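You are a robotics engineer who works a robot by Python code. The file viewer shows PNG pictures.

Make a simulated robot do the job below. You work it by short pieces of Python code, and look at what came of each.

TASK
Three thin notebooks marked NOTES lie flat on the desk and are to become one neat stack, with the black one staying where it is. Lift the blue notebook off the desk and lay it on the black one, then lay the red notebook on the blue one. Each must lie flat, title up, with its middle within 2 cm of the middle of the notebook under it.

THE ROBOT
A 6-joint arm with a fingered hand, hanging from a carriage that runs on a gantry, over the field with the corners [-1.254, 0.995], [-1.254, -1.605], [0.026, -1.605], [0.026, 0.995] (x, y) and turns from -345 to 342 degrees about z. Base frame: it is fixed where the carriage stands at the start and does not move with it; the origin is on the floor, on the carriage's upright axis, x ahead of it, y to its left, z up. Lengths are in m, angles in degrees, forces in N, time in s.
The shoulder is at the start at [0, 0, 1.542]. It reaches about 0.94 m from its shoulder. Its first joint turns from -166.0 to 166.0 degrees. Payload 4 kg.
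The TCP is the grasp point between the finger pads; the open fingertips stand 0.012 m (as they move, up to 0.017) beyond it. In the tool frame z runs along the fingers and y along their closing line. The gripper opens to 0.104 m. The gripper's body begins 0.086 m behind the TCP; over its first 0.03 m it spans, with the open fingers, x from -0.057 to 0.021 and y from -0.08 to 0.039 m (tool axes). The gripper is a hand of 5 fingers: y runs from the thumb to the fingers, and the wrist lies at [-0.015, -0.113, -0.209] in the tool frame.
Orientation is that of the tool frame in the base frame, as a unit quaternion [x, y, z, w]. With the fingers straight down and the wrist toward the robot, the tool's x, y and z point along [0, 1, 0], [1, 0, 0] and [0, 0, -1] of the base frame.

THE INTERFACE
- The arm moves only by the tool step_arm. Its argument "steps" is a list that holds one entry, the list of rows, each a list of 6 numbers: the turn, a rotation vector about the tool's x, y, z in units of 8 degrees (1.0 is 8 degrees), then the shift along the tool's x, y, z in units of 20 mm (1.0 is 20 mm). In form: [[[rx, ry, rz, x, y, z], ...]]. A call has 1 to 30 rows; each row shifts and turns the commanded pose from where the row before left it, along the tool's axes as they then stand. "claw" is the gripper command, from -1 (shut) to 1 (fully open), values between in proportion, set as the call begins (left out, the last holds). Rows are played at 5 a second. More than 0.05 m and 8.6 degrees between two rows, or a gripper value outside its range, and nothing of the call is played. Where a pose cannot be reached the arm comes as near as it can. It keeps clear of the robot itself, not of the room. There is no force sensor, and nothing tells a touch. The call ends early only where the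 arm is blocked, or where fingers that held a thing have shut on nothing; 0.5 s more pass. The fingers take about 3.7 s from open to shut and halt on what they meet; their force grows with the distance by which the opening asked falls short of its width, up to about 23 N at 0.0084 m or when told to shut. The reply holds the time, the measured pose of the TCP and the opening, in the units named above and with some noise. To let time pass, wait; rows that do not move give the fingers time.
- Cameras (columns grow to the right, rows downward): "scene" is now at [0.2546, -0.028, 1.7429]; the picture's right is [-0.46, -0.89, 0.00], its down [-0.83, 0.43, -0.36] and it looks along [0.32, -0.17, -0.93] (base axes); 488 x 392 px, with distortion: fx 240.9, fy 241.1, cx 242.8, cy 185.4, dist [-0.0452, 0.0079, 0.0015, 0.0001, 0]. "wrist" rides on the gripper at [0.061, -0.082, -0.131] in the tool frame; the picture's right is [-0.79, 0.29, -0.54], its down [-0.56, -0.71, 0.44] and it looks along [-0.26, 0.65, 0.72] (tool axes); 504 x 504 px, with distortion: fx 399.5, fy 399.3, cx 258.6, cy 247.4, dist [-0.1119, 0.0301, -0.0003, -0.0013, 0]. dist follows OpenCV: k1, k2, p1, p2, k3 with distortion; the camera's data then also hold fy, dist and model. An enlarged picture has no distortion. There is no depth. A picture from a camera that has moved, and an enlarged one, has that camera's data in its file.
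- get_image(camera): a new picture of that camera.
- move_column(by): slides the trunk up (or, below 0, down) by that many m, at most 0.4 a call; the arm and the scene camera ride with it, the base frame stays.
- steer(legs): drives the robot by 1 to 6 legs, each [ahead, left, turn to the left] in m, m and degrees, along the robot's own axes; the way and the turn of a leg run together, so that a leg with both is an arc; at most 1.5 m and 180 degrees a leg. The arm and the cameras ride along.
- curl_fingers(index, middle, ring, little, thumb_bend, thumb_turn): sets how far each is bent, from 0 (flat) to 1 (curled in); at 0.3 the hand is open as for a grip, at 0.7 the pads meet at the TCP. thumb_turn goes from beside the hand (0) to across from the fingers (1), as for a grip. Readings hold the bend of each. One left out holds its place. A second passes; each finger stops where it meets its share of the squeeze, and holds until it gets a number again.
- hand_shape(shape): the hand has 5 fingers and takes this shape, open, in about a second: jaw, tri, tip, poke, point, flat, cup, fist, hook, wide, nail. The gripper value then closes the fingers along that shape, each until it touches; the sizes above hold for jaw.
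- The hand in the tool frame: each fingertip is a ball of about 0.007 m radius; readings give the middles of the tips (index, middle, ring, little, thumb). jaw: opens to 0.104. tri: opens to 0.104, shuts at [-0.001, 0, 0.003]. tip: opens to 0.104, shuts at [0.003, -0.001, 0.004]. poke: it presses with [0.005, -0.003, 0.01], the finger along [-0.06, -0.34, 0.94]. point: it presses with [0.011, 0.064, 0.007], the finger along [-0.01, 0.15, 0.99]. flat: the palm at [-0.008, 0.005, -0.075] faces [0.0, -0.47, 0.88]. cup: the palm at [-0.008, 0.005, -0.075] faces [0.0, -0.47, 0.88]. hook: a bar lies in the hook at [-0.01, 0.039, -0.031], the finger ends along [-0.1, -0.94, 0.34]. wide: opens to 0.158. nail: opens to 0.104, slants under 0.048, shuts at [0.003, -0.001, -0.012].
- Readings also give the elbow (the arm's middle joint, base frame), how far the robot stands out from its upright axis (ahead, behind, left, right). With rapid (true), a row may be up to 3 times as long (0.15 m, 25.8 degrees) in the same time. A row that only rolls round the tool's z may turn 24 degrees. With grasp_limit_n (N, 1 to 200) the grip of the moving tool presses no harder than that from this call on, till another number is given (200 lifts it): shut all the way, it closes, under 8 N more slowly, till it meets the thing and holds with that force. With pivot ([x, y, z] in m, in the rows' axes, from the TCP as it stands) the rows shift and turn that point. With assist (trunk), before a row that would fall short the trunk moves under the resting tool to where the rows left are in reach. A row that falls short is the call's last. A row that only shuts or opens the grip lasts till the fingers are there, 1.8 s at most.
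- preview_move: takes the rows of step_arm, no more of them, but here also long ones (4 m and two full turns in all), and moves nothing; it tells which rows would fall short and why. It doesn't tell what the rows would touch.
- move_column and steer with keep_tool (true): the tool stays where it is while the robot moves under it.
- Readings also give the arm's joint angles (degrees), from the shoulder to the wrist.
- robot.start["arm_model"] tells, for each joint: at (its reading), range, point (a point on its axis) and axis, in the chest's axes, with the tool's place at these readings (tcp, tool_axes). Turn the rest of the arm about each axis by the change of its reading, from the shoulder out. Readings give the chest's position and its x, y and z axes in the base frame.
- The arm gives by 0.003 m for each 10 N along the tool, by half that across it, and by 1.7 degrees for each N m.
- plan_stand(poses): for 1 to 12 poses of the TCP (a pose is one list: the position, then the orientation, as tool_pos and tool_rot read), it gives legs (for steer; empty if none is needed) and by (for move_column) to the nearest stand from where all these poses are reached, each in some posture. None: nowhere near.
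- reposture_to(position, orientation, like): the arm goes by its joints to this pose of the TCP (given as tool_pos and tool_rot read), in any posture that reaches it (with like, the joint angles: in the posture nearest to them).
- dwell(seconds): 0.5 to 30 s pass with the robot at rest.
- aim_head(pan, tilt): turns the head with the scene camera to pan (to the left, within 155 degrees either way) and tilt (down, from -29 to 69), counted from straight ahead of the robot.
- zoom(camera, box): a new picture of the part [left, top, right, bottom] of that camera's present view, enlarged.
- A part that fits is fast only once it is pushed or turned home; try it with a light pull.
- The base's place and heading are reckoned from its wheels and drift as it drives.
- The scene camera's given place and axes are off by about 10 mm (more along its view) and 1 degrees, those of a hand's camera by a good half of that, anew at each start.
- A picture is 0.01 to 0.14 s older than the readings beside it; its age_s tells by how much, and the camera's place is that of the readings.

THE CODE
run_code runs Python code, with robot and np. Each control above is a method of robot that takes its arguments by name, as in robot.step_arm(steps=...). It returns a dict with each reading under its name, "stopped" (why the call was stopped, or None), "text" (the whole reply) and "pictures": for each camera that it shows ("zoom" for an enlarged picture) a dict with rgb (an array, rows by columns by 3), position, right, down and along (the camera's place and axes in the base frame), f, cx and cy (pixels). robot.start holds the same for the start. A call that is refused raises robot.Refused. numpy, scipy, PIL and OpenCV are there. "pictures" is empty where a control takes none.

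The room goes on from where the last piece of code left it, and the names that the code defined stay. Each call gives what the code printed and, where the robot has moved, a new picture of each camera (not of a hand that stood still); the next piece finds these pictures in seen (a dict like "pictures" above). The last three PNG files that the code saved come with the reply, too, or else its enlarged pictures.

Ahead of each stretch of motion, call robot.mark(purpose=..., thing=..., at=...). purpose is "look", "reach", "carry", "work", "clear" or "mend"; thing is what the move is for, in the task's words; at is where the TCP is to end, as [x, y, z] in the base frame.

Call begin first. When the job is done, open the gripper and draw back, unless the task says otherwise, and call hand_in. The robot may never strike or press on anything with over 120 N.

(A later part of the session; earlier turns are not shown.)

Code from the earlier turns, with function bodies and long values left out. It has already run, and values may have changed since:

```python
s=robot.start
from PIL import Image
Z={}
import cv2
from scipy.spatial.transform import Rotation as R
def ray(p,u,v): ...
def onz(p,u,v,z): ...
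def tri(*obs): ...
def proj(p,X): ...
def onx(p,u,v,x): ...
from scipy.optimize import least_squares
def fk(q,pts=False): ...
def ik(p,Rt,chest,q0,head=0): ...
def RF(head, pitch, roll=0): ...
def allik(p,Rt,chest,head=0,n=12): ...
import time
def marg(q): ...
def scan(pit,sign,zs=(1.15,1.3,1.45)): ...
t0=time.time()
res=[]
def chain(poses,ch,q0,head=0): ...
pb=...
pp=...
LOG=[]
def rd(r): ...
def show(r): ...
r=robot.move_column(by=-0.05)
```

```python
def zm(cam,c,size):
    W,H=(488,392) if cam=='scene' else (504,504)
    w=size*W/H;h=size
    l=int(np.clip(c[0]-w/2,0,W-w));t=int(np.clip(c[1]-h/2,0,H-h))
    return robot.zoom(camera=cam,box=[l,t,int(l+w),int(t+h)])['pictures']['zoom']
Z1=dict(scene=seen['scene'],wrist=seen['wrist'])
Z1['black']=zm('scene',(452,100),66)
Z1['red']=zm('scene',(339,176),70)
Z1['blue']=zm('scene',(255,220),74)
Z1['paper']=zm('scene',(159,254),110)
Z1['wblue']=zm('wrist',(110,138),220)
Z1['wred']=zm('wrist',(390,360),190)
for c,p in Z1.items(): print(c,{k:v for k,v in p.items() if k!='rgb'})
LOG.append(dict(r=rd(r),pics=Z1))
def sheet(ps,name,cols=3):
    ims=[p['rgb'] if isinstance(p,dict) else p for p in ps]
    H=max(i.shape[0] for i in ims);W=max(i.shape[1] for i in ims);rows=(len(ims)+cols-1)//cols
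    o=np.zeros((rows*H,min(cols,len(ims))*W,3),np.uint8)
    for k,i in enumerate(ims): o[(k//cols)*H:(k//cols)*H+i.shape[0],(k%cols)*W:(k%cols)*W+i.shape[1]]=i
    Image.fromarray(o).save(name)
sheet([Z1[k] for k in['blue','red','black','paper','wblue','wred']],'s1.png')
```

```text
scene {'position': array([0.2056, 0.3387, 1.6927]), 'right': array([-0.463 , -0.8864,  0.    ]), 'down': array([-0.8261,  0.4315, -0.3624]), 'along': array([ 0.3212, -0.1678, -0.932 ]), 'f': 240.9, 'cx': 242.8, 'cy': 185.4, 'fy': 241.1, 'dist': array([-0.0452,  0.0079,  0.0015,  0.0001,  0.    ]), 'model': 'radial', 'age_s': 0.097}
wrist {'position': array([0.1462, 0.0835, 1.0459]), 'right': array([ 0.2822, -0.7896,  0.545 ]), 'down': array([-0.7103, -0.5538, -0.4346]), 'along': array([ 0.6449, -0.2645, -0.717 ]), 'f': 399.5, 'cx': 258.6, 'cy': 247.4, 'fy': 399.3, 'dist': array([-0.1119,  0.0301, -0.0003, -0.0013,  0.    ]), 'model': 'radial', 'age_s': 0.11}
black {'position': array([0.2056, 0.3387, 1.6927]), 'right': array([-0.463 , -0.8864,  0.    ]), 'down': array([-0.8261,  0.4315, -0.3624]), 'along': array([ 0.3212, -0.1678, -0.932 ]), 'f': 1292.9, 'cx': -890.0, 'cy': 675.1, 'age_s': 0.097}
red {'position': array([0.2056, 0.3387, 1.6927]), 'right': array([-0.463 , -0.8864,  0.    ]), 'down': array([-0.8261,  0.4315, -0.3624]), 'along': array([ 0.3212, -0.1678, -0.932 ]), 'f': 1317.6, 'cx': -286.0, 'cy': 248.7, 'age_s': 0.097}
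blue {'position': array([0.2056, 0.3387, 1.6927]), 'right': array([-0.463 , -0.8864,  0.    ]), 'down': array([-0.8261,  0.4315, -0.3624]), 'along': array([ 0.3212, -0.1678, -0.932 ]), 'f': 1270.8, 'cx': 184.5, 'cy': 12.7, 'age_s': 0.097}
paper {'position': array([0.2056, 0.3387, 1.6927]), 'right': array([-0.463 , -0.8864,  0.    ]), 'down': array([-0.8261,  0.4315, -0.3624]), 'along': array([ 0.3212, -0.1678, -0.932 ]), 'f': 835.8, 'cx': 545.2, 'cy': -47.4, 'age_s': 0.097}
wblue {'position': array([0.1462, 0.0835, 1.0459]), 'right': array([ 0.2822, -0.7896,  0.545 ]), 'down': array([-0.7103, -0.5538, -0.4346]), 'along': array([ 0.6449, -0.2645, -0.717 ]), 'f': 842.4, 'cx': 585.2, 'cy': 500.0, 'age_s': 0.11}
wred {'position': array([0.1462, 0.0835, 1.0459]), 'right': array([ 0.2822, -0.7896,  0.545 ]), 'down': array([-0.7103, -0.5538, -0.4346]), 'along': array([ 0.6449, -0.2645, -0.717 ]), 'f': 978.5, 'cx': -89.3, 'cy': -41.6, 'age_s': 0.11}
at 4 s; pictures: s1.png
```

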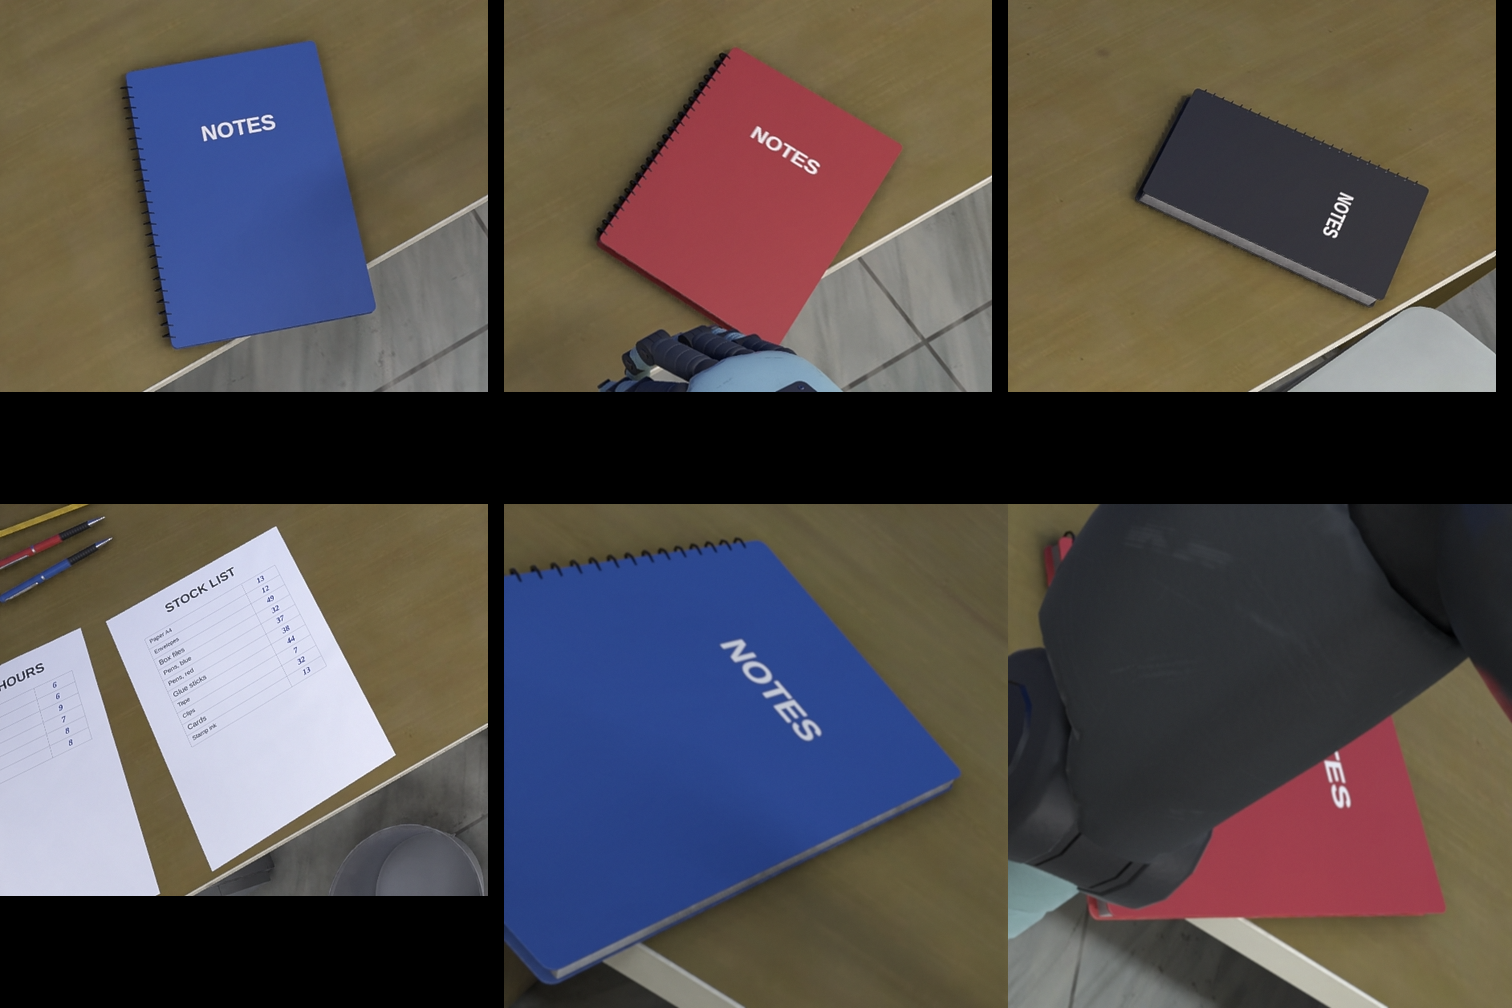

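```python
from scipy.ndimage import map_coordinates,gaussian_filter1d
def edgepts(p,a,b,w=4,n=24,m=0.08,first=True):
    # a->b with the inside of the thing on the right-hand side in the picture (clockwise)
    im=p['rgb'].astype(float);a=np.array(a,float);b=np.array(b,float)
    t=(b-a)/np.linalg.norm(b-a);nr=np.array([t[1],-t[0]])
    ss=np.arange(-w,w+.01,0.25);out=[]
    for f in np.linspace(m,1-m,n):
        c=a+(b-a)*f;prof=0
        for k in(-2,-1,0,1,2):
            xy=c+k*t+ss[:,None]*nr
            prof=prof+np.stack([map_coordinates(im[...,ch],[xy[:,1],xy[:,0]],order=1,mode='nearest') for ch in range(3)],1)
        g=np.linalg.norm(gaussian_filter1d(prof,2.5,axis=0,order=1,mode='nearest'),axis=1)
        pk=[i for i in range(1,len(g)-1) if g[i]>=g[i-1] and g[i]>=g[i+1] and g[i]>(0.5 if first else .999)*g.max()]
        if pk: out.append((f,ss[pk[0]]))
    o=np.array(out);k=np.ones(len(o),bool)
    for it in range(4):
        c=np.polyfit(o[k,0],o[k,1],1);e=o[:,1]-np.polyval(c,o[:,0]);k=np.abs(e)<max(0.3,2*np.median(np.abs(e[k]))*1.48)
    return np.array([a+(b-a)*f+nr*np.polyval(c,f) for f in(m,1-m)]),float(np.std(e[k]))
OBS=[]  # (view, cam, pic, kind, data, uv, sigma)
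def addedge(v,cam,key,nb,e,a,b,w=4,sg=0.5):
    p=LOG[v]['pics'][key];uv,sd=edgepts(p,a,b,w)
    if e==3: sg=sg*3
    for u in uv: OBS.append((v,cam,p,'edge',(nb,e),u,sg+sd))
    return round(sd,2)
def addnb(v,cam,key,nb,cs):  # corners TL,TR,BR,BL
    print(v,key,[addedge(v,cam,key,nb,e,cs[e],cs[(e+1)%4]) for e in range(4)])
def adddesk(v,cam,key,a,b):
    p=LOG[v]['pics'][key];uv,sd=edgepts(p,a,b,5)
    for u in uv: OBS.append((v,cam,p,'desk',None,u,0.7+sd))
    return round(sd,2)
def addpt(v,cam,key,kind,data,uv,sg=1.0): OBS.append((v,cam,LOG[v]['pics'][key],kind,data,np.array(uv,float),sg))
addnb(0,'scene','red','red',[(246,48),(391,150),(247,357),(101,240)])
addnb(0,'scene','blue','blue',[(144,73),(324,42),(350,318),(155,356)])
addnb(0,'scene','black','black',[(375,193),(321,304),(116,195),(175,94)])
addnb(1,'scene','blue','blue',[(125,72),(315,40),(376,311),(171,346)])
addnb(1,'scene','black','black',[(422,187),(374,301),(133,192),(188,87)])
print(addedge(1,'scene','red','red',0,(231,45),(399,146)),addedge(1,'scene','red','red',1,(399,146),(282,338)),addedge(1,'scene','red','red',2,(200,301),(96,238)),addedge(1,'scene','red','red',3,(96,238),(231,45)))
print(addedge(0,'wrist','wred','red',0,(386,148),(367,419)),addedge(0,'wrist','wred','red',1,(367,419),(0,365)),addedge(0,'wrist','wred','red',3,(0,25),(386,148)))
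print(addedge(1,'wrist','wblue','blue',0,(257,35),(459,273)),addedge(1,'wrist','wblue','blue',1,(459,273),(47,468)),addedge(1,'wrist','wblue','blue',3,(0,72),(257,35)))
print(addedge(1,'wrist','wred','red',0,(385,214),(438,409)),addedge(1,'wrist','wred','red',1,(438,409),(130,413),sg=2))
print(adddesk(0,'scene','blue',(487,188),(352,267)),adddesk(0,'scene','red',(487,168),(312,269)),adddesk(0,'scene','black',(487,221),(195,389)),adddesk(0,'scene','paper',(487,207),(175,385)),
      adddesk(1,'scene','blue',(487,195),(372,261)),adddesk(1,'scene','red',(487,176),(330,269)),adddesk(1,'scene','black',(487,251),(248,388)),adddesk(1,'scene','paper',(487,219),(195,386)),
      adddesk(0,'wrist','wedge',(503,371),(85,137)),adddesk(1,'wrist','wblue',(238,502),(145,443)),adddesk(1,'wrist','wred',(385,501),(242,418)))
for i,uv in enumerate([(106,117),(279,20),(364,258),(175,378)]): addpt(0,'scene','paper','paper',i,uv)
for i,uv in enumerate([(106,117),(276,22),(395,251),(212,367)]): addpt(1,'scene','paper','paper',i,uv)
addpt(0,'wrist','wfing','tip',0,(88,308),8);addpt(0,'wrist','wfing','tip',1,(178,374),6);addpt(0,'wrist','wthumb','tip',4,(122,380),14)
addpt(0,'scene','hand','tip',0,(113,129),3);addpt(0,'scene','hand','tip',4,(229,275),3)
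STAND={0:0,1:1}
PAR=dict(scene=np.zeros(6),wrist=np.zeros(6),dims=np.array([0.148,0.21,0.755,0.01]),desk=np.array([0.285,0.]),
  blue=np.array([0.372,0.194,-17.5]),red=np.array([0.368,-0.215,-64.7]),black=np.array([0.445,-0.982,208.2]),
  paper=np.array([onz(Z['paper'],*uv,0.755)[:2] for uv in [(106,117),(279,20),(364,258),(175,378)]]).ravel())
LEVEL={}
def corners(P,nb):
    x,y,th=P[nb][:3];W,L,zd,t=P['dims'];u=np.array([np.cos(np.radians(th)),np.sin(np.radians(th)),0]);rt=np.array([u[1],-u[0],0])
    c=np.array([x,y,zd+t*LEVEL.get(nb,1)])
    if len(P[nb])==6:
        Rr=R.from_rotvec(np.radians([P[nb][4],P[nb][5],0])).as_matrix();u=Rr@u;rt=Rr@rt;c[2]=P[nb][3]
    return np.array([c+u*L/2-rt*W/2,c+u*L/2+rt*W/2,c-u*L/2+rt*W/2,c-u*L/2-rt*W/2])
def standT(P,v):  # reckoned base frame at view v -> world
    k=STAND[v]
    if k==0: return np.eye(3),np.zeros(3)
    d=P['st%d'%k];v0=min(i for i in STAND if STAND[i]==k);c=np.array(LOG[v0]['r']['chest position'])*[1,1,0]
    a=np.radians(d[2]);Rz=np.array([[np.cos(a),-np.sin(a),0],[np.sin(a),np.cos(a),0],[0,0,1]])
    return Rz,c-Rz@c+[d[0],d[1],0]
def campose(P,v,cam,p):
    C=np.c_[p['right'],p['down'],p['along']];o=np.array(p['position'])
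    m=P[cam]+P.get('v%d%s'%(v,cam),0)
    o=o+C@m[:3];C=C@cv2.Rodrigues(np.radians(m[3:]))[0]
    Rz,t=standT(P,v);return Rz@o+t,Rz@C
def fixed(v,cam,p):
    o,C=campose(PAR,v,cam,p);return dict(p,position=o,right=C[:,0],down=C[:,1],along=C[:,2])
def resid(P,verbose=False):
    out=[];cache={};cc={}
    for v,cam,p,kind,data,uv,sg in OBS:
        if (v,cam) not in cache: cache[v,cam]=campose(P,v,cam,p)
        o,C=cache[v,cam]
        if kind in('edge','desk','bedge'):
            if kind=='desk': A=np.array([P['desk'][0],0,P['dims'][2]]);B=A+[P['desk'][1],1,0]
            else:
                if data[0] not in cc: cc[data[0]]=corners(P,data[0])
                c=cc[data[0]];A,B=c[data[1]],c[(data[1]+1)%4]
                if kind=='bedge': A=A-[0,0,P['dims'][3]];B=B-[0,0,P['dims'][3]]
            a=(A-o)@C;b=(B-o)@C
            n=(a[1]*b[2]-a[2]*b[1],a[2]*b[0]-a[0]*b[2],a[0]*b[1]-a[1]*b[0])
            e=[(n[0]*(uv[0]-p['cx'])+n[1]*(uv[1]-p['cy'])+n[2]*p['f'])/np.hypot(n[0],n[1])]
        else:
            if kind=='paper': X=np.r_[P['paper'][2*data:2*data+2],P['dims'][2]]
            elif kind=='corner': X=corners(P,data[0])[data[1]]
            else:
                rr=LOG[v]['r'];Rz,t=standT(P,v);X=Rz@(np.array(rr['tool_pos'])+R.from_quat(rr['tool_rot']).apply(rr['fingertips'][data]))+t
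            c=(X-o)@C;e=[c[0]/c[2]*p['f']+p['cx']-uv[0],c[1]/c[2]*p['f']+p['cy']-uv[1]]
        if verbose and np.abs(e).max()>2*sg: print('  big',v,cam,kind,data,np.round(e,1))
        out+=[x/sg for x in e]
    for k in P:
        if k=='scene': out+=list(P[k]/[.008,.008,.014,.8,.8,.8])
        elif k=='wrist': out+=list(P[k]/[.005,.005,.008,.5,.5,.5])
        elif k.startswith('st'): out+=list((P[k]-P.get('st%d'%(int(k[2:])-1),0))/STSIG.get(k,np.array([.003,.004,.3])))
        elif k[0]=='v': out+=list(P[k]/[.0008,.0008,.0008,.08,.08,.08])
    out.append((P['dims'][3]-0.010)/0.0005)
    return np.array(out)
STSIG={}
def fit(pr=True):
    for v,cam,*_ in OBS:
        PAR.setdefault('v%d%s'%(v,cam),np.zeros(6))
        if STAND[v]: PAR.setdefault('st%d'%STAND[v],np.zeros(3))
    ks=list(PAR);ix=np.cumsum([0]+[len(PAR[k]) for k in ks])
    un=lambda x:{k:x[ix[i]:ix[i+1]] for i,k in enumerate(ks)}
    r=least_squares(lambda x:resid(un(x)),np.concatenate([PAR[k] for k in ks]),x_scale='jac',loss='soft_l1',f_scale=1.5,max_nfev=25)
    PAR.update(un(r.x.copy()));sd=un(np.sqrt(np.diag(np.linalg.pinv(r.jac.T@r.jac))))
    resid(PAR,True);print('cost',r.cost,len(r.fun))
    if pr:
        for k in ks:
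            if k[0]!='v' and k!='paper': print(k,PAR[k],'+-',sd[k])
fit()
pp_=PAR['paper'].reshape(4,2);print(np.linalg.norm(pp_-np.roll(pp_,-1,0),axis=1))
```

```text
0 red [0.06, 0.14, 0.08, 0.06]
0 blue [0.07, 0.11, 0.09, 0.12]
0 black [0.07, 0.14, 0.08, 0.16]
1 blue [0.07, 0.11, 0.12, 0.07]
1 black [0.07, 0.08, 0.1, 0.1]
0.08 0.14 0.15 0.07
0.06 0.09 0.13
0.09 0.09 0.13
0.13 0.29
0.07 0.08 0.0 0.07 0.07 0.07 0.08 0.07 0.11 0.07 0.09
  big 1 scene edge ('red', 2) [2.]
cost 11.579002088878763 152
scene [-0.     -0.0029  0.0077  0.2845  0.0692  1.2186] +- [0.0028 0.0032 0.0059 0.1705 0.1527 0.3156]
wrist [-0.0026  0.0074 -0.0035 -0.0832 -0.6458 -0.4305] +- [0.0013 0.0014 0.0022 0.2246 0.2271 0.2491]
dims [0.149  0.2101 0.7497 0.0103] +- [0.0013 0.0017 0.0031 0.0005]
desk [ 0.2994 -0.0027] +- [0.0023 0.0057]
blue [  0.3891   0.1921 -18.5375] +- [0.0035 0.0042 0.3364]
red [  0.3766  -0.216  -65.832 ] +- [0.0018 0.0013 0.3396]
black [  0.4379  -0.9764 206.2662] +- [0.0043 0.0057 0.3628]
st1 [-0.0003 -0.0005  0.0238] +- [0.0022 0.003  0.0885]
[0.21   0.2968 0.21   0.2969]
at 4 s; pictures: none, as the robot has not moved
```

```python
_res0=resid
def resid(P,verbose=False):
    q=P['paper'].reshape(4,2);d=np.linalg.norm(q-np.roll(q,-1,0),axis=1)
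    return np.r_[_res0(P,verbose),(d-[.21,.297,.21,.297])/0.0005]
fit()
for n in('blue','red','black'): print(n,corners(PAR,n))
# desk thickness
p=fixed(0,'wrist',Z['wedge']);o,d=ray(p,252,291);print('desk underside',o+d*(PAR['desk'][0]-o[0])/d[0])
p=fixed(1,'wrist',Z1['wred']);o,d=ray(p,250,458);print('desk underside',o+d*(PAR['desk'][0]-o[0])/d[0])
p=fixed(0,'scene',Z['red']);
SH=np.array([[0.007,0.012,0.0055],[-0.01,0.012,0.0055],[-0.0265,0.013,0.0015],[-0.046,0.014,-0.011],[0,-0.013,0.004]])
def depths(nb,pos,Rt,T=SH):
    c=corners(PAR,nb);X=pos+T@Rt.T
    for nm,x in zip('imrlt',X):
        ds=[]
        for e in range(4):
            t=c[(e+1)%4]-c[e];t/=np.linalg.norm(t);ds.append((x-c[e])@[t[1],-t[0],0])
        print('  ',nm,x,'in from right edge %.4f bottom edge %.4f  to desk %.4f'%(ds[1],ds[2],PAR['desk'][0]+PAR['desk'][1]*x[1]-x[0]))
for h,pos in[(-10,[0.282,0.170,0.755]),(-18.5,[0.279,0.168,0.755]),(0,[0.284,0.17,0.755])]:
    print(h);depths('blue',np.array(pos),RF(h,0))
```

```text
big 1 scene edge ('red', 2) [2.]
cost 11.591587076476037 156
scene [-0.0001 -0.0029  0.0075  0.2892  0.0677  1.2193] +- [0.0022 0.003  0.0028 0.1664 0.1513 0.3154]
wrist [-0.0027  0.0074 -0.0035 -0.0835 -0.6459 -0.4303] +- [0.0013 0.0014 0.0022 0.2241 0.2262 0.2491]
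dims [0.149  0.2102 0.7495 0.0103] +- [0.0005 0.0006 0.0021 0.0005]
desk [ 0.2994 -0.0027] +- [0.0023 0.0057]
blue [  0.3891   0.1922 -18.5375] +- [0.0033 0.0017 0.3364]
red [  0.3766  -0.216  -65.8325] +- [0.0015 0.0012 0.3395]
black [  0.4379  -0.9767 206.264 ] +- [0.004  0.0026 0.3624]
st1 [-0.0003 -0.0004  0.0242] +- [0.0022 0.0014 0.0884]
blue [[0.5125 0.2295 0.7598]
 [0.4651 0.0882 0.7598]
 [0.2658 0.155  0.7598]
 [0.3132 0.2963 0.7598]]
red [[ 0.4876 -0.2813  0.7598]
 [ 0.3517 -0.3424  0.7598]
 [ 0.2656 -0.1506  0.7598]
 [ 0.4016 -0.0896  0.7598]]
black [[ 0.3767 -1.09    0.7598]
 [ 0.3107 -0.9564  0.7598]
 [ 0.4992 -0.8633  0.7598]
 [ 0.5652 -0.997   0.7598]]
desk underside [ 0.2994 -0.2658  0.7217]
desk underside [ 0.2994 -0.2629  0.7243]
-10
   i [0.2862 0.1622 0.743 ] in from right edge 0.0133 bottom edge 0.0171  to desk 0.0128
   m [0.2892 0.1789 0.743 ] in from right edge 0.0301 bottom edge 0.0145  to desk 0.0098
   r [0.2881 0.1958 0.742 ] in from right edge 0.0458 bottom edge 0.0081  to desk 0.0108
   l [0.2792 0.2172 0.741 ] in from right edge 0.0632 bottom edge -0.0071  to desk 0.0197
   t [0.2859 0.1693 0.768 ] in from right edge 0.0200 bottom edge 0.0145  to desk 0.0130
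-18.5
   i [0.282  0.1596 0.743 ] in from right edge 0.0095 bottom edge 0.0139  to desk 0.0170
   m [0.2874 0.1757 0.743 ] in from right edge 0.0265 bottom edge 0.0139  to desk 0.0115
   r [0.2888 0.1927 0.742 ] in from right edge 0.0430 bottom edge 0.0099  to desk 0.0100
   l [0.2832 0.2151 0.741 ] in from right edge 0.0625 bottom edge -0.0027  to desk 0.0157
   t [0.2828 0.1667 0.768 ] in from right edge 0.0165 bottom edge 0.0124  to desk 0.0162
0
   i [0.2895 0.163  0.743 ] in from right edge 0.0151 bottom edge 0.0199  to desk 0.0095
   m [0.2895 0.18   0.743 ] in from right edge 0.0313 bottom edge 0.0145  to desk 0.0094
   r [0.2855 0.1965 0.742 ] in from right edge 0.0456 bottom edge 0.0055  to desk 0.0134
   l [0.273 0.216 0.741] in from right edge 0.0601 bottom edge -0.0126  to desk 0.0258
   t [0.288 0.17  0.768] in from right edge 0.0213 bottom edge 0.0163  to desk 0.0109
at 4 s; pictures: none, as the robot has not moved
```

```python
from scipy.spatial.transform import Slerp
def state(n=6):
    rs=[robot.get_image(camera='wrist') for i in range(n)]
    d=rd(rs[-1])
    d['tool_pos']=np.mean([x['tool_pos'] for x in rs],0);d['tool_rot']=R.from_quat([x['tool_rot'] for x in rs]).mean().as_quat()
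    for k in('joint angles','chest position','robot x, y, heading'): d[k]=np.mean([x[k] for x in rs],0)
    d['sd']=np.std([x['tool_pos'] for x in rs],0)
    return d
def pose(d): return np.array(d['tool_pos']),R.from_quat(d['tool_rot']).as_matrix()
def torows(p,Rt,poses):
    rows=[]
    for p2,R2 in poses:
        rows.append(list(np.degrees(R.from_matrix(Rt.T@R2).as_rotvec())/8)+list(Rt.T@(np.array(p2)-p)/0.02));p,Rt=np.array(p2),R2
    return [[round(float(x),4) for x in r_] for r_ in rows]
def resample(dense,vmax=0.035,wmax=8.0,ramp=2):
    c=np.r_[0,np.cumsum([max(np.linalg.norm(b[0]-a[0])/vmax,np.degrees(R.from_matrix(a[1].T@b[1]).magnitude())/wmax,1e-9) for a,b in zip(dense,dense[1:])])]
    n=1
    while True:
        w=np.minimum(1,np.minimum(np.arange(1,n+1),np.arange(n,0,-1))/(ramp+0.5))
        if w.sum()>=c[-1]:break
        n+=1
    u=np.minimum(np.cumsum(w)/w.sum()*c[-1],c[-1]);P=np.array([d[0] for d in dense]);sl=Slerp(c,R.from_matrix([d[1] for d in dense]))
    return [(np.array([np.interp(x,c,P[:,i]) for i in range(3)]),sl(x).as_matrix()) for x in u]
def line(a,b,n=20):
    sl=Slerp([0,1],R.from_matrix([a[1],b[1]]))
    return [(np.array(a[0])*(1-t)+np.array(b[0])*t,sl(t).as_matrix()) for t in np.linspace(0,1,n)]
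def wfk(q,d):
    Rz=R.from_euler('z',d['robot x, y, heading'][2],degrees=True).as_matrix();p,Rt=fk(q);return d['chest position']+Rz@p,Rz@Rt
def jpath(d,tgt,like,n=60):
    q0=np.array(d['joint angles']);q1,e=ik(*tgt,d['chest position'],like,d['robot x, y, heading'][2]);print('target joints',q1.round(0),e)
    p0,R0_=pose(d);a=wfk(q0,d);dp=p0-a[0];dr=R.from_matrix(R0_@a[1].T).as_rotvec();out=[]
    for t in np.linspace(0,1,n):
        p,Rt=wfk(q0+(q1-q0)*t,d);out.append((p+dp*(1-t),R.from_rotvec(dr*(1-t)).as_matrix()@Rt))
    return out
def check(d,poses,pr=True):
    o=chain(poses,d['chest position'],np.array(d['joint angles']),d['robot x, y, heading'][2])
    if pr:
        for (p,Rt),(m,q) in zip(poses,o): print(p.round(3),'z',Rt[:,2].round(2),round(m),q.round(0))
    return min(m for m,q in o)
d=state();print(d)
G=np.array([0.281,0.168,0.7545]);RGb=RF(-10,-6)
pre=(G-RF(-10,0)[:,2]*0.05,RGb)
ps=resample(jpath(d,pre,[75,-10,0,50,-45,-5,135]));check(d,ps)
rows=torows(*pose(d),ps);print(len(rows));print(robot.preview_move(steps=[rows])['text'])
```

```text
Traceback (most recent call last):
  File "code16", line 41, in <module>
    d=state();print(d)
  File "code16", line 6, in state
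    d['tool_pos']=np.mean([x['tool_pos'] for x in rs],0);d['tool_rot']=R.from_quat([x['tool_rot'] for x in rs]).mean().as_quat()
                           ~^^^^^^^^^^^^
KeyError: 'tool_pos'
at 4 s; pictures: none, as the robot has not moved
```

```python
for i in range(3):
    x=robot.get_image(camera='wrist');print(x.keys(),x['text'],x['pictures']['wrist']['position'],x['pictures']['wrist']['along'])
print(r['chest axes'])
```

```text
dict_keys(['stopped', 'text', 'taken', 'pictures']) taken [0.1462 0.0835 1.0459] [ 0.6449 -0.2645 -0.717 ]
dict_keys(['stopped', 'text', 'taken', 'pictures']) taken [0.1462 0.0835 1.0459] [ 0.6449 -0.2645 -0.717 ]
dict_keys(['stopped', 'text', 'taken', 'pictures']) taken [0.1462 0.0835 1.0459] [ 0.6449 -0.2645 -0.717 ]
[[1.0, -0.0063, 0.0], [0.0063, 1.0, 0.0], [0.0, 0.0, 1.0]]
at 4 s; pictures: none, as the robot has not moved
```

```python
def st(r):
    d=rd(r);d['chest position']=np.array(d['chest position']);ax=np.array(d['chest axes'])
    d['robot x, y, heading']=[*d['robot x, y, heading'][:2],np.degrees(np.arctan2(ax[0,1],ax[0,0]))];return d
d=st(r);d['tool_pos']=[0.2272,0.0223,0.9138]
G=np.array([0.281,0.168,0.7545]);RGb=RF(-10,-6)
pre=(G-RF(-10,0)[:,2]*0.05,RGb)
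ps=resample(jpath(d,pre,[75,-10,0,50,-45,-5,135]));check(d,ps)
rows=torows(*pose(d),ps);print(len(rows));print(robot.preview_move(steps=[rows])['text'])
```

```text
target joints [ 89.  -1.   0.  31. -58.  -7. 121.] 1.2744499249468812e-11
[0.228 0.027 0.91 ] z [ 0.01  0.04 -1.  ] 1 [ 77.  14.   0.  80. -83. -53.  11.]
[0.23  0.037 0.903] z [ 0.04  0.12 -0.99] 1 [ 77.  14.   0.  79. -83. -52.  15.]
[0.233 0.049 0.895] z [ 0.07  0.21 -0.97] 2 [ 78.  13.   0.  76. -82. -50.  19.]
[0.236 0.06  0.888] z [ 0.11  0.3  -0.95] 4 [ 78.  12.   0.  74. -80. -48.  24.]
[0.239 0.071 0.881] z [ 0.16  0.39 -0.91] 5 [ 79.  12.   0.  72. -79. -46.  29.]
[0.242 0.081 0.875] z [ 0.22  0.46 -0.86] 6 [ 79.  11.   0.  70. -78. -44.  34.]
[0.245 0.09  0.87 ] z [ 0.27  0.53 -0.8 ] 7 [ 80.  10.   0.  68. -77. -42.  38.]
[0.248 0.098 0.864] z [ 0.33  0.58 -0.74] 8 [ 81.  10.   0.  66. -76. -40.  43.]
[0.251 0.106 0.86 ] z [ 0.4   0.62 -0.68] 9 [ 81.   9.   0.  64. -75. -38.  48.]
[0.253 0.113 0.855] z [ 0.46  0.65 -0.6 ] 10 [ 82.   8.   0.  62. -74. -36.  52.]
[0.255 0.119 0.85 ] z [ 0.53  0.66 -0.53] 11 [ 82.   8.   0.  60. -73. -34.  57.]
[0.257 0.124 0.845] z [ 0.59  0.67 -0.45] 12 [ 83.   7.   0.  57. -72. -32.  62.]
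[0.259 0.129 0.84 ] z [ 0.66  0.66 -0.38] 13 [ 83.   6.   0.  55. -71. -30.  67.]
[0.259 0.133 0.835] z [ 0.72  0.63 -0.3 ] 14 [ 84.   6.   0.  53. -70. -28.  71.]
[0.26  0.137 0.829] z [ 0.77  0.59 -0.23] 16 [ 84.   5.   0.  51. -68. -26.  76.]
[0.26  0.141 0.823] z [ 0.83  0.54 -0.16] 17 [ 85.   4.   0.  49. -67. -24.  81.]
[0.259 0.144 0.817] z [ 0.87  0.48 -0.1 ] 18 [ 85.   4.   0.  47. -66. -22.  86.]
[0.257 0.147 0.81 ] z [ 0.91  0.41 -0.04] 19 [ 86.   3.   0.  45. -65. -20.  90.]
[0.255 0.151 0.802] z [0.94 0.33 0.01] 20 [ 87.   2.   0.  42. -64. -18.  95.]
[0.252 0.155 0.794] z [0.97 0.24 0.05] 21 [ 87.   2.   0.  40. -63. -16. 100.]
[0.248 0.159 0.786] z [0.99 0.15 0.08] 22 [ 88.   1.   0.  38. -62. -14. 105.]
[0.244 0.164 0.776] z [0.99 0.05 0.1 ] 23 [ 88.   0.   0.  36. -61. -12. 110.]
[0.239 0.169 0.767] z [ 0.99 -0.05  0.11] 24 [ 89.  -0.   0.  34. -60. -10. 115.]
[0.234 0.174 0.759] z [ 0.99 -0.13  0.11] 25 [ 89.  -1.   0.  32. -59.  -8. 119.]
[0.232 0.177 0.755] z [ 0.98 -0.17  0.1 ] 26 [ 89.  -1.   0.  31. -58.  -7. 121.]
25
every row is in reach
fingertips at the last pose, as now bent (base frame): [[0.239, 0.163, 0.698], [0.244, 0.183, 0.697], [0.243, 0.205, 0.697], [0.23, 0.231, 0.699], [0.228, 0.176, 0.814]]
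at 4 s; pictures: scene, wrist
```

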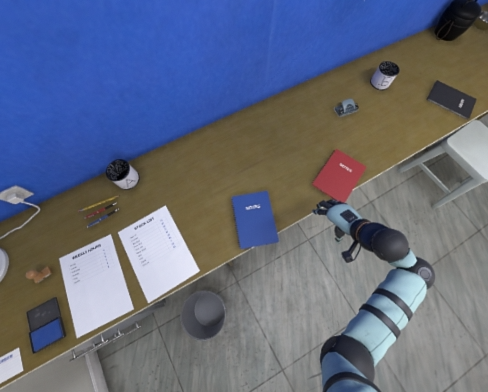

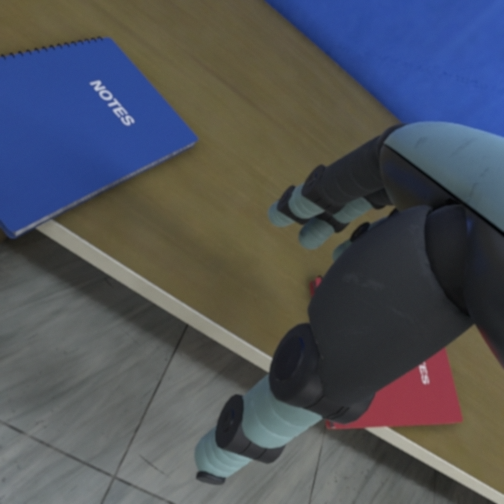

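```python
HP=np.array([[x,y,z] for x in(-0.062,-0.03,0,0.024) for y,z in[(0.035,0.016),(-0.035,0.016),(0.06,-0.03),(0.055,-0.09),(-0.06,-0.05),(-0.08,-0.11)]]+[[0.08,-0.1,-0.11],[0.08,-0.06,-0.11]])
def clearance(ps,xe=0.262,zt=0.761):
    m=[]
    for p,Rt in ps:
        X=p+HP@Rt.T;m.append(np.hypot(np.maximum(0,xe-X[:,0]),np.maximum(0,X[:,2]-zt)).min())
    return np.array(m)
c=clearance(ps);print(c)
if c.min()>0.004:
    robot.mark(purpose='reach',thing='blue notebook',at=[float(x) for x in G])
    r=robot.step_arm(steps=[rows],claw=-0.5);show(r);CMD=ps[-1]
```

```text
[0.131  0.1194 0.1055 0.0924 0.0802 0.0687 0.0582 0.0485 0.0397 0.0318
 0.0248 0.0188 0.014  0.0108 0.0093 0.0078 0.0063 0.0023 0.     0.
 0.     0.     0.     0.     0.0002]
at 4 s; pictures: none, as the robot has not moved
```

```python
pre=(G-RF(-10,0)[:,2]*0.056,RGb)
dn=jpath(d,pre,[85,-5,0,40,-55,-5,125])
dn=[(p-np.array([0.025,0,0])*np.sin(np.pi*t**1.6),Rt) for (p,Rt),t in zip(dn,np.linspace(0,1,len(dn)))]
ps=resample(dn);c=clearance(ps);print(c,check(d,ps,False))
rows=torows(*pose(d),ps);pv=robot.preview_move(steps=[rows])['text'];print(pv)
if c.min()>0.003 and pv.startswith('every'):
    robot.mark(purpose='reach',thing='blue notebook',at=[float(x) for x in G])
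    r=robot.step_arm(steps=[rows],claw=-0.5);show(r);CMD=ps[-1];print(CMD[0],R.from_matrix(CMD[1]).as_quat())
```

```text
target joints [ 92.  -1.   0.  31. -59.  -9. 119.] 6.084348959960344e-08
[0.1309 0.119  0.1051 0.0922 0.0805 0.0702 0.0614 0.0544 0.0493 0.0458
 0.044  0.0431 0.0388 0.035  0.0319 0.0293 0.0273 0.0235 0.0189 0.0164
 0.0148 0.0169 0.0132 0.0085 0.0061] 0.4700769114016481
every row is in reach
fingertips at the last pose, as now bent (base frame): [[0.233, 0.164, 0.698], [0.238, 0.184, 0.697], [0.238, 0.206, 0.696], [0.224, 0.233, 0.699], [0.222, 0.177, 0.814]]
{'time_s': 9.2, 'tool_pos': [0.2251, 0.1773, 0.7556], 'tool_rot': [0.428, -0.515, 0.569, -0.476], 'gripper_width': 0.0256, 'bend': [0.6, 0.6, 0.6, 0.6, 0.61, 1.0], 'fingertips': [[0.0075, 0.0198, 0.0039], [-0.0091, 0.0207, 0.0039], [-0.0278, 0.0211, -0.0002], [-0.0485, 0.022, -0.0119], [-0.0001, -0.0203, 0.0024]], 'joint angles': [91.9, -1.5, 0.0, 30.7, -59.0, -8.6, 119.2], 'robot x, y, heading': [-0.0513, 0.3665, -0.3], 'chest position': [-0.0492, 0.3685, 1.49], 'stopped': None, 'head pan, tilt': [-27.2, 68.8]}
[0.2259 0.1777 0.7545] [ 0.4301 -0.5126  0.5693 -0.4777]
at 9 s; pictures: scene, wrist
```

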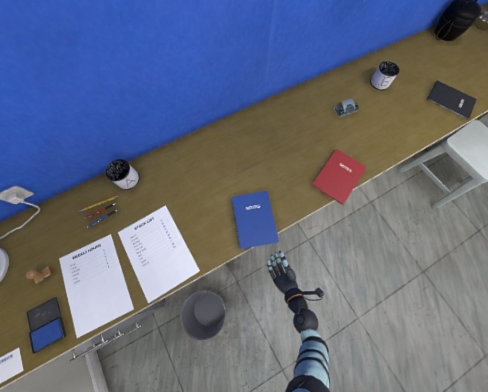

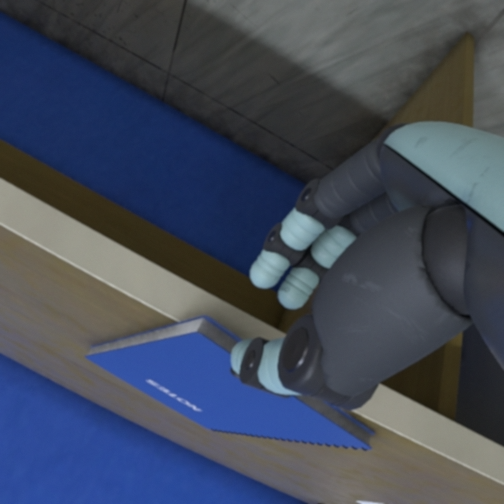

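```python
Z2=dict(scene=seen['scene'],wrist=seen['wrist'])
Z2['red']=zm('scene',(339,176),70)
Z2['blue']=zm('scene',(255,220),74)
Z2['hand']=zm('scene',(275,260),66)
Z2['wblue']=zm('wrist',(230,350),300)
Z2['wtips']=zm('wrist',(260,310),160)
LOG.append(dict(r=rd(r),pics=Z2));STAND[2]=1
sheet([Z2[k] for k in['wblue','wtips','hand','red','blue']],'s2.png')
for k,cam in(('wblue','wrist'),('wtips','wrist'),('hand','scene')):
    p=fixed(2,cam,Z2[k]);pp_,Rt=pose(r)
    print(k,proj(p,corners(PAR,'blue')).round(0).tolist(),proj(p,pp_+np.array(r['fingertips'])@Rt.T).round(0).tolist())
```

```text
wblue [[218.0, 364.0], [14.0, 244.0], [203.0, 193.0], [494.0, 398.0]] [[313.0, 106.0], [359.0, 136.0], [416.0, 164.0], [497.0, 186.0], [293.0, 242.0]]
wtips [[85.0, 613.0], [-313.0, 381.0], [57.0, 279.0], [626.0, 681.0]] [[271.0, 111.0], [361.0, 168.0], [473.0, 223.0], [631.0, 266.0], [233.0, 377.0]]
hand [[-6.0, -177.0], [203.0, -213.0], [273.0, 87.0], [46.0, 129.0]] [[279.0, 152.0], [255.0, 160.0], [231.0, 176.0], [207.0, 204.0], [280.0, 158.0]]
at 9 s; pictures: s2.png
```

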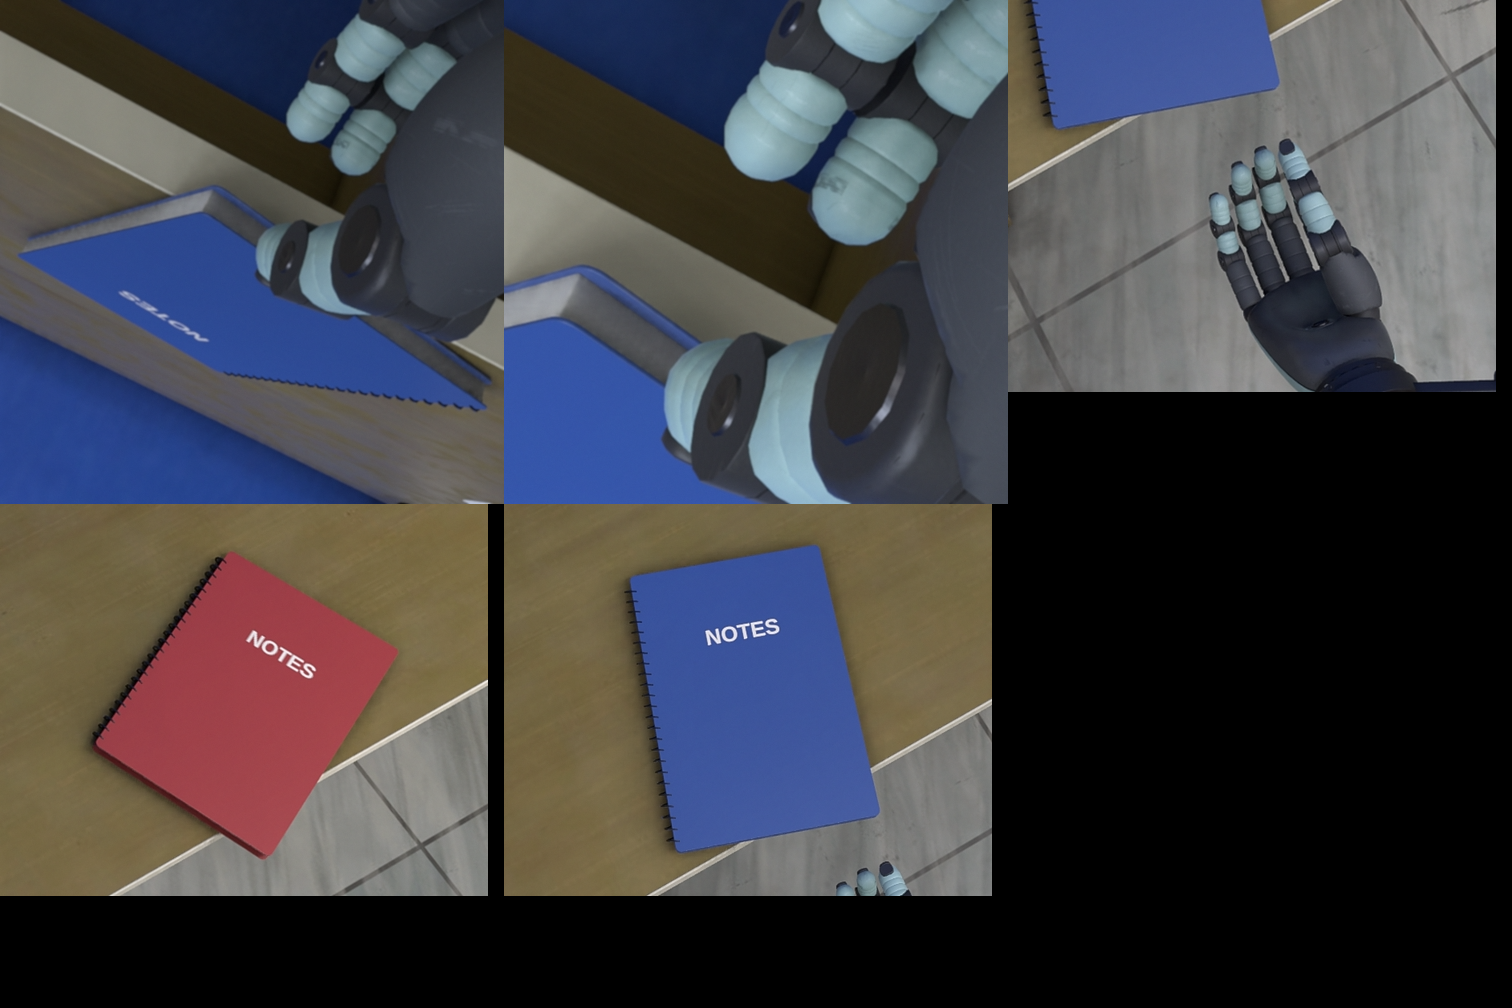

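```python
print(addedge(2,'wrist','wblue','blue',0,(222,373),(17,255)),addedge(2,'wrist','wblue','blue',1,(17,255),(203,210)),addedge(2,'wrist','wblue','blue',3,(487,409),(222,373)))
print(addedge(2,'wrist','wtips','blue',2,(75,324),(160,389),w=6,sg=1),addedge(2,'wrist','wblue','blue',2,(375,328),(484,405)))
def addb(v,cam,key,nb,e,a,b,w=3,sg=1):
    p=LOG[v]['pics'][key];uv,sd=edgepts(p,b,a,w)
    for u in uv: OBS.append((v,cam,p,'bedge',(nb,e),u,sg+sd))
    return uv
print(addb(2,'wrist','wtips','blue',1,(0,286),(72,266)),addb(2,'wrist','wtips','blue',2,(95,268),(190,338)))
print(adddesk(2,'wrist','wblue',(0,105),(160,193)))
OBS[:]=[o for o in OBS if not(o[0]==1 and o[1]=='scene' and o[3]=='edge' and o[4][0]=='red')]
addnb(2,'scene','red','red',[(230,46),(399,147),(270,353),(96,239)])
addnb(2,'scene','blue','blue',[(125,72),(315,40),(376,311),(171,346)])
addpt(2,'wrist','wtips','tip',0,(268,133),6);addpt(2,'wrist','wtips','tip',1,(354,199),6)
for i,uv in[(1,(254,155)),(2,(232,170)),(3,(209,201)),(4,(280,149))]: addpt(2,'scene','hand','tip',i,uv,2)
fit()
for k,cam in(('wblue','wrist'),('wtips','wrist'),('hand','scene')):
    p=fixed(2,cam,Z2[k]);pp_,Rt=pose(r)
    print(k,proj(p,corners(PAR,'blue')).round(0).tolist(),proj(p,pp_+np.array(r['fingertips'])@Rt.T).round(0).tolist())
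print({k:v for k,v in PAR.items() if k[0]=='v'})
```

```text
0.07 0.07 0.24
0.09 0.12
[[ 66.0067 266.7601]
 [  5.6532 284.0154]] [[183.1232 331.4185]
 [102.7419 273.4075]]
0.08
2 red [0.07, 0.12, 0.15, 0.09]
2 blue [0.09, 0.09, 0.1, 0.07]
  big 2 wrist desk None [-2.7]
  big 2 wrist desk None [-3.]
  big 2 wrist tip 1 [ -2.2 -12.6]
  big 2 scene tip 4 [0.3 5.3]
cost 29.38568463249089 204
scene [-0.0008 -0.0035  0.0039  0.19    0.0903  1.2186] +- [0.0016 0.0026 0.0021 0.1498 0.1006 0.1424]
wrist [-0.0021  0.0056 -0.0073 -0.1189 -0.6825 -0.4526] +- [0.0008 0.0008 0.0013 0.0912 0.1206 0.1163]
dims [0.1489 0.2101 0.7529 0.0103] +- [0.0004 0.0005 0.0009 0.0002]
desk [ 0.2976 -0.0027] +- [0.0011 0.0026]
blue [  0.3875   0.1933 -18.5113] +- [0.0015 0.0013 0.154 ]
red [  0.3749  -0.2146 -65.8322] +- [0.001  0.0008 0.1628]
black [  0.4362  -0.9749 206.3095] +- [0.0022 0.0021 0.2061]
st1 [-0.0002 -0.0011  0.0462] +- [0.0014 0.0014 0.0812]
wblue [[218.0, 372.0], [14.0, 254.0], [204.0, 211.0], [493.0, 412.0]] [[312.0, 118.0], [356.0, 146.0], [413.0, 174.0], [492.0, 196.0], [292.0, 253.0]]
wtips [[85.0, 629.0], [-311.0, 399.0], [58.0, 315.0], [624.0, 708.0]] [[269.0, 134.0], [356.0, 189.0], [467.0, 243.0], [621.0, 286.0], [231.0, 397.0]]
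hand [[-7.0, -178.0], [203.0, -214.0], [272.0, 86.0], [46.0, 128.0]] [[278.0, 149.0], [254.0, 157.0], [230.0, 173.0], [206.0, 201.0], [279.0, 155.0]]
{'v0scene': array([-0.0001, -0.0001,  0.0002,  0.0261, -0.0036, -0.0099]), 'v1scene': array([ 0.    ,  0.0001, -0.0001, -0.0119,  0.0089,  0.0199]), 'v0wrist': array([-0.0005,  0.001 ,  0.0004, -0.0313, -0.0177,  0.0036]), 'v1wrist': array([ 0.    ,  0.0003, -0.0004,  0.0143, -0.0115,  0.028 ]), 'v2wrist': array([ 0.0004, -0.0016, -0.    ,  0.0131,  0.0162, -0.0433]), 'v2scene': array([ 0.0001,  0.    , -0.0001, -0.0119, -0.0044, -0.0013])}
at 9 s; pictures: none, as the robot has not moved
```

```python
SH=np.array([[0.0067,0.012,0.004],[-0.0096,0.012,0.004],[-0.0267,0.0125,0.0],[-0.046,0.013,-0.012],[0,-0.012,0.0027]])
G=np.array([0.279,0.1705,0.7572]);depths('blue',G,RGb,SH)
def go(dense,claw=None,vmax=0.03,wmax=8.0,ramp=2,**kw):
    global CMD,r
    ps=resample(dense,vmax,wmax,ramp);rows=torows(*CMD,ps)
    pv=robot.preview_move(steps=[rows])['text']
    if not pv.startswith('every'): print('NOT MOVED',pv);return None
    if claw is not None: kw['claw']=claw
    r=robot.step_arm(steps=[rows],**kw);CMD=ps[-1];show(r)
    p,Rt=pose(r);print(len(rows),'rows; error',p-CMD[0],np.degrees(R.from_matrix(Rt@CMD[1].T).as_rotvec()))
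    return r
mid=(G-RF(-10,0)[:,2]*0.03,RGb)
robot.mark(purpose='reach',thing='blue notebook',at=[float(x) for x in G])
go(line(CMD,mid)+line(mid,(G,RGb))[1:],vmax=0.014)
Z3=dict(r['pictures']);Z3['hand']=zm('scene',(268,240),66);Z3['wtips']=zm('wrist',(260,310),160)
sheet([Z3['hand'],Z3['wtips']],'s3.png')
```

```text
i [0.283  0.163  0.7457] in from right edge 0.0126 bottom edge 0.0156  to desk 0.0142
   m [0.2858 0.179  0.7457] in from right edge 0.0287 bottom edge 0.0132  to desk 0.0113
   r [0.2849 0.1966 0.7448] in from right edge 0.0450 bottom edge 0.0068  to desk 0.0122
   l [0.2766 0.2176 0.743 ] in from right edge 0.0624 bottom edge -0.0078  to desk 0.0205
   t [0.2804 0.1703 0.7694] in from right edge 0.0187 bottom edge 0.0108  to desk 0.0167
{'time_s': 10.8, 'tool_pos': [0.2785, 0.1687, 0.7585], 'tool_rot': [0.429, -0.515, 0.569, -0.476], 'gripper_width': 0.0256, 'bend': [0.6, 0.6, 0.6, 0.6, 0.61, 1.0], 'fingertips': [[0.0075, 0.0198, 0.0039], [-0.0091, 0.0207, 0.0039], [-0.0278, 0.0211, -0.0002], [-0.0485, 0.022, -0.0119], [-0.0001, -0.0203, 0.0024]], 'joint angles': [69.8, -0.7, 0.0, 35.9, -47.9, 2.9, 135.1], 'robot x, y, heading': [-0.0513, 0.3665, -0.3], 'chest position': [-0.0491, 0.3685, 1.49], 'stopped': None, 'head pan, tilt': [-27.2, 68.8]}
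6 rows; error [-0.0005 -0.0018  0.0013] [ 0.1519  0.1728 -0.2787]
at 11 s; pictures: scene, wrist, s3.png
```

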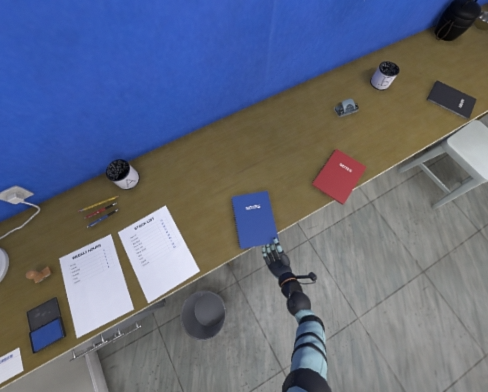

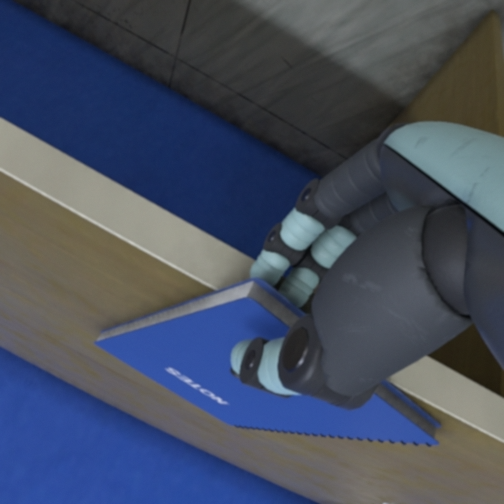

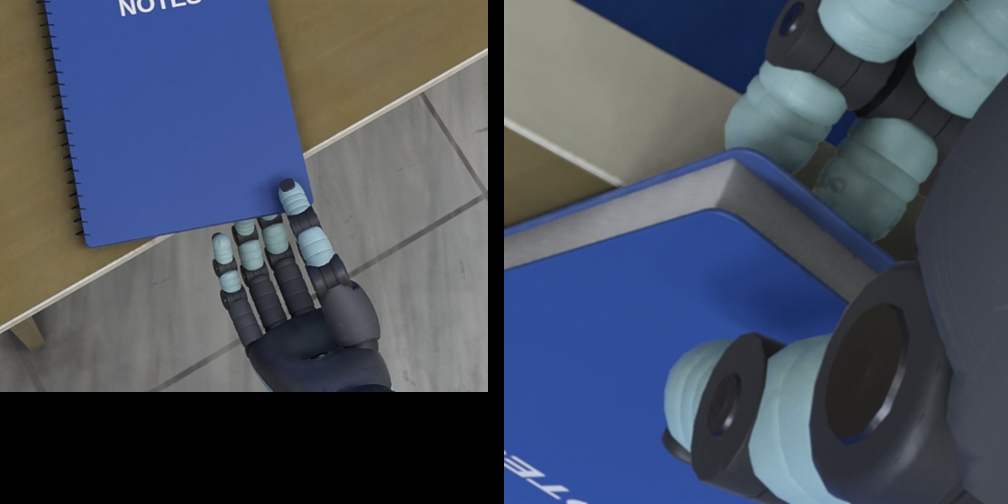

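```python
Z3['wblue']=zm('wrist',(265,330),345)
LOG.append(dict(r=rd(r),pics=Z3));STAND[3]=1
def autoedge(v,cam,key,nb,e,f0=0.05,f1=0.95,w=6,sg=0.6):
    p=fixed(v,cam,LOG[v]['pics'][key]);c=corners(PAR,nb);A,B=c[e],c[(e+1)%4]
    uv=proj(p,[A+(B-A)*f0,A+(B-A)*f1]);return addedge(v,cam,key,nb,e,uv[0],uv[1],w,sg)
print(addedge(3,'wrist','wtips','blue',1,(0,269),(205,212),6,1),addedge(3,'wrist','wtips','blue',2,(235,218),(340,302),6,1))
print(addb(3,'wrist','wtips','blue',1,(0,230),(115,188)),addb(3,'wrist','wtips','blue',2,(262,157),(385,258)))
print(autoedge(3,'wrist','wblue','blue',0),autoedge(3,'wrist','wblue','blue',1),autoedge(3,'wrist','wblue','blue',3))
fit()
depths('blue',*pose(r),SH);depths('blue',*pose(r),np.array(r['fingertips']))
p=fixed(3,'wrist',Z3['wtips']);print(onz(p,50,148,PAR['dims'][2]),PAR['v3wrist'])
p=fixed(3,'scene',Z3['hand']);print(onz(p,400,101,PAR['dims'][2]))
```

```text
0.07 0.12
[[105.7042 191.0978]
 [  8.9027 225.8259]] [[376.1881 248.668 ]
 [271.8432 165.0761]]
0.12 0.08 0.88
  big 2 wrist desk None [-2.9]
  big 2 wrist desk None [-3.1]
  big 2 wrist tip 1 [ -1.7 -13.7]
  big 2 scene tip 4 [0.3 5.6]
cost 33.36959875660312 224
scene [-0.001  -0.004   0.0033  0.1804  0.1039  1.2395] +- [0.0015 0.0025 0.0021 0.1496 0.0969 0.1269]
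wrist [-0.0015  0.0053 -0.0077 -0.1441 -0.7025 -0.4514] +- [0.0007 0.0006 0.0013 0.0764 0.1069 0.1053]
dims [0.149  0.2102 0.7532 0.0101] +- [0.0004 0.0005 0.0008 0.0001]
desk [ 0.2976 -0.0024] +- [0.0011 0.0023]
blue [  0.3876   0.1935 -18.5362] +- [0.0014 0.0013 0.1365]
red [  0.3749  -0.2146 -65.8448] +- [0.001  0.0008 0.1486]
black [  0.4359  -0.9754 206.2922] +- [0.002  0.0021 0.1956]
st1 [-0.0003 -0.0007  0.0505] +- [0.0014 0.0013 0.0811]
   i [0.2824 0.1612 0.747 ] in from right edge 0.0104 bottom edge 0.0156  to desk 0.0148
   m [0.2853 0.1772 0.747 ] in from right edge 0.0266 bottom edge 0.0133  to desk 0.0119
   r [0.2845 0.1948 0.7461] in from right edge 0.0429 bottom edge 0.0070  to desk 0.0126
   l [0.2763 0.2159 0.7444] in from right edge 0.0603 bottom edge -0.0076  to desk 0.0208
   t [0.2799 0.1684 0.7707] in from right edge 0.0165 bottom edge 0.0110  to desk 0.0173
   i [0.283  0.1603 0.7392] in from right edge 0.0098 bottom edge 0.0164  to desk 0.0143
   m [0.286  0.1766 0.7383] in from right edge 0.0262 bottom edge 0.0141  to desk 0.0112
   r [0.2854 0.1958 0.7375] in from right edge 0.0441 bottom edge 0.0075  to desk 0.0118
   l [0.2777 0.2182 0.7355] in from right edge 0.0630 bottom edge -0.0069  to desk 0.0194
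   t [0.2788 0.1687 0.7789] in from right edge 0.0164 bottom edge 0.0099  to desk 0.0184
[0.2931 0.1351 0.7532] [ 0.0012 -0.0002 -0.0004 -0.0311  0.0152 -0.0215]
[0.2955 0.0683 0.7532]
at 11 s; pictures: 045_zoom.png
```

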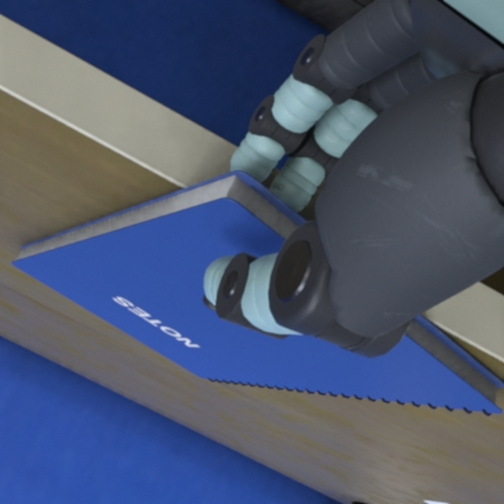

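```python
robot.mark(purpose='reach',thing='blue notebook',at=[float(x) for x in G])
r=robot.step_arm(steps=[[[0,0,0,0,0,0]]],claw=-1);show(r)
Z4=dict(r['pictures']);Z4['hand']=zm('scene',(268,240),66);Z4['wtips']=zm('wrist',(260,310),160)
sheet([Z4['hand'],Z4['wtips']],'s3.png')
```

```text
{'time_s': 12.0, 'tool_pos': [0.2786, 0.1709, 0.7583], 'tool_rot': [0.429, -0.515, 0.569, -0.476], 'gripper_width': 0.0089, 'bend': [0.66, 0.66, 0.66, 0.7, 0.67, 1.0], 'fingertips': [[0.0073, 0.0122, 0.0043], [-0.01, 0.0134, 0.0038], [-0.0272, 0.0116, -0.0001], [-0.0447, 0.0083, -0.0117], [0.0004, -0.0101, 0.0031]], 'joint angles': [69.5, -0.8, 0.0, 36.2, -47.6, 3.0, 135.3], 'robot x, y, heading': [-0.0513, 0.3665, -0.3], 'chest position': [-0.0492, 0.3686, 1.49], 'stopped': None, 'head pan, tilt': [-27.2, 68.8]}
at 12 s; pictures: scene, wrist, s3.png
```

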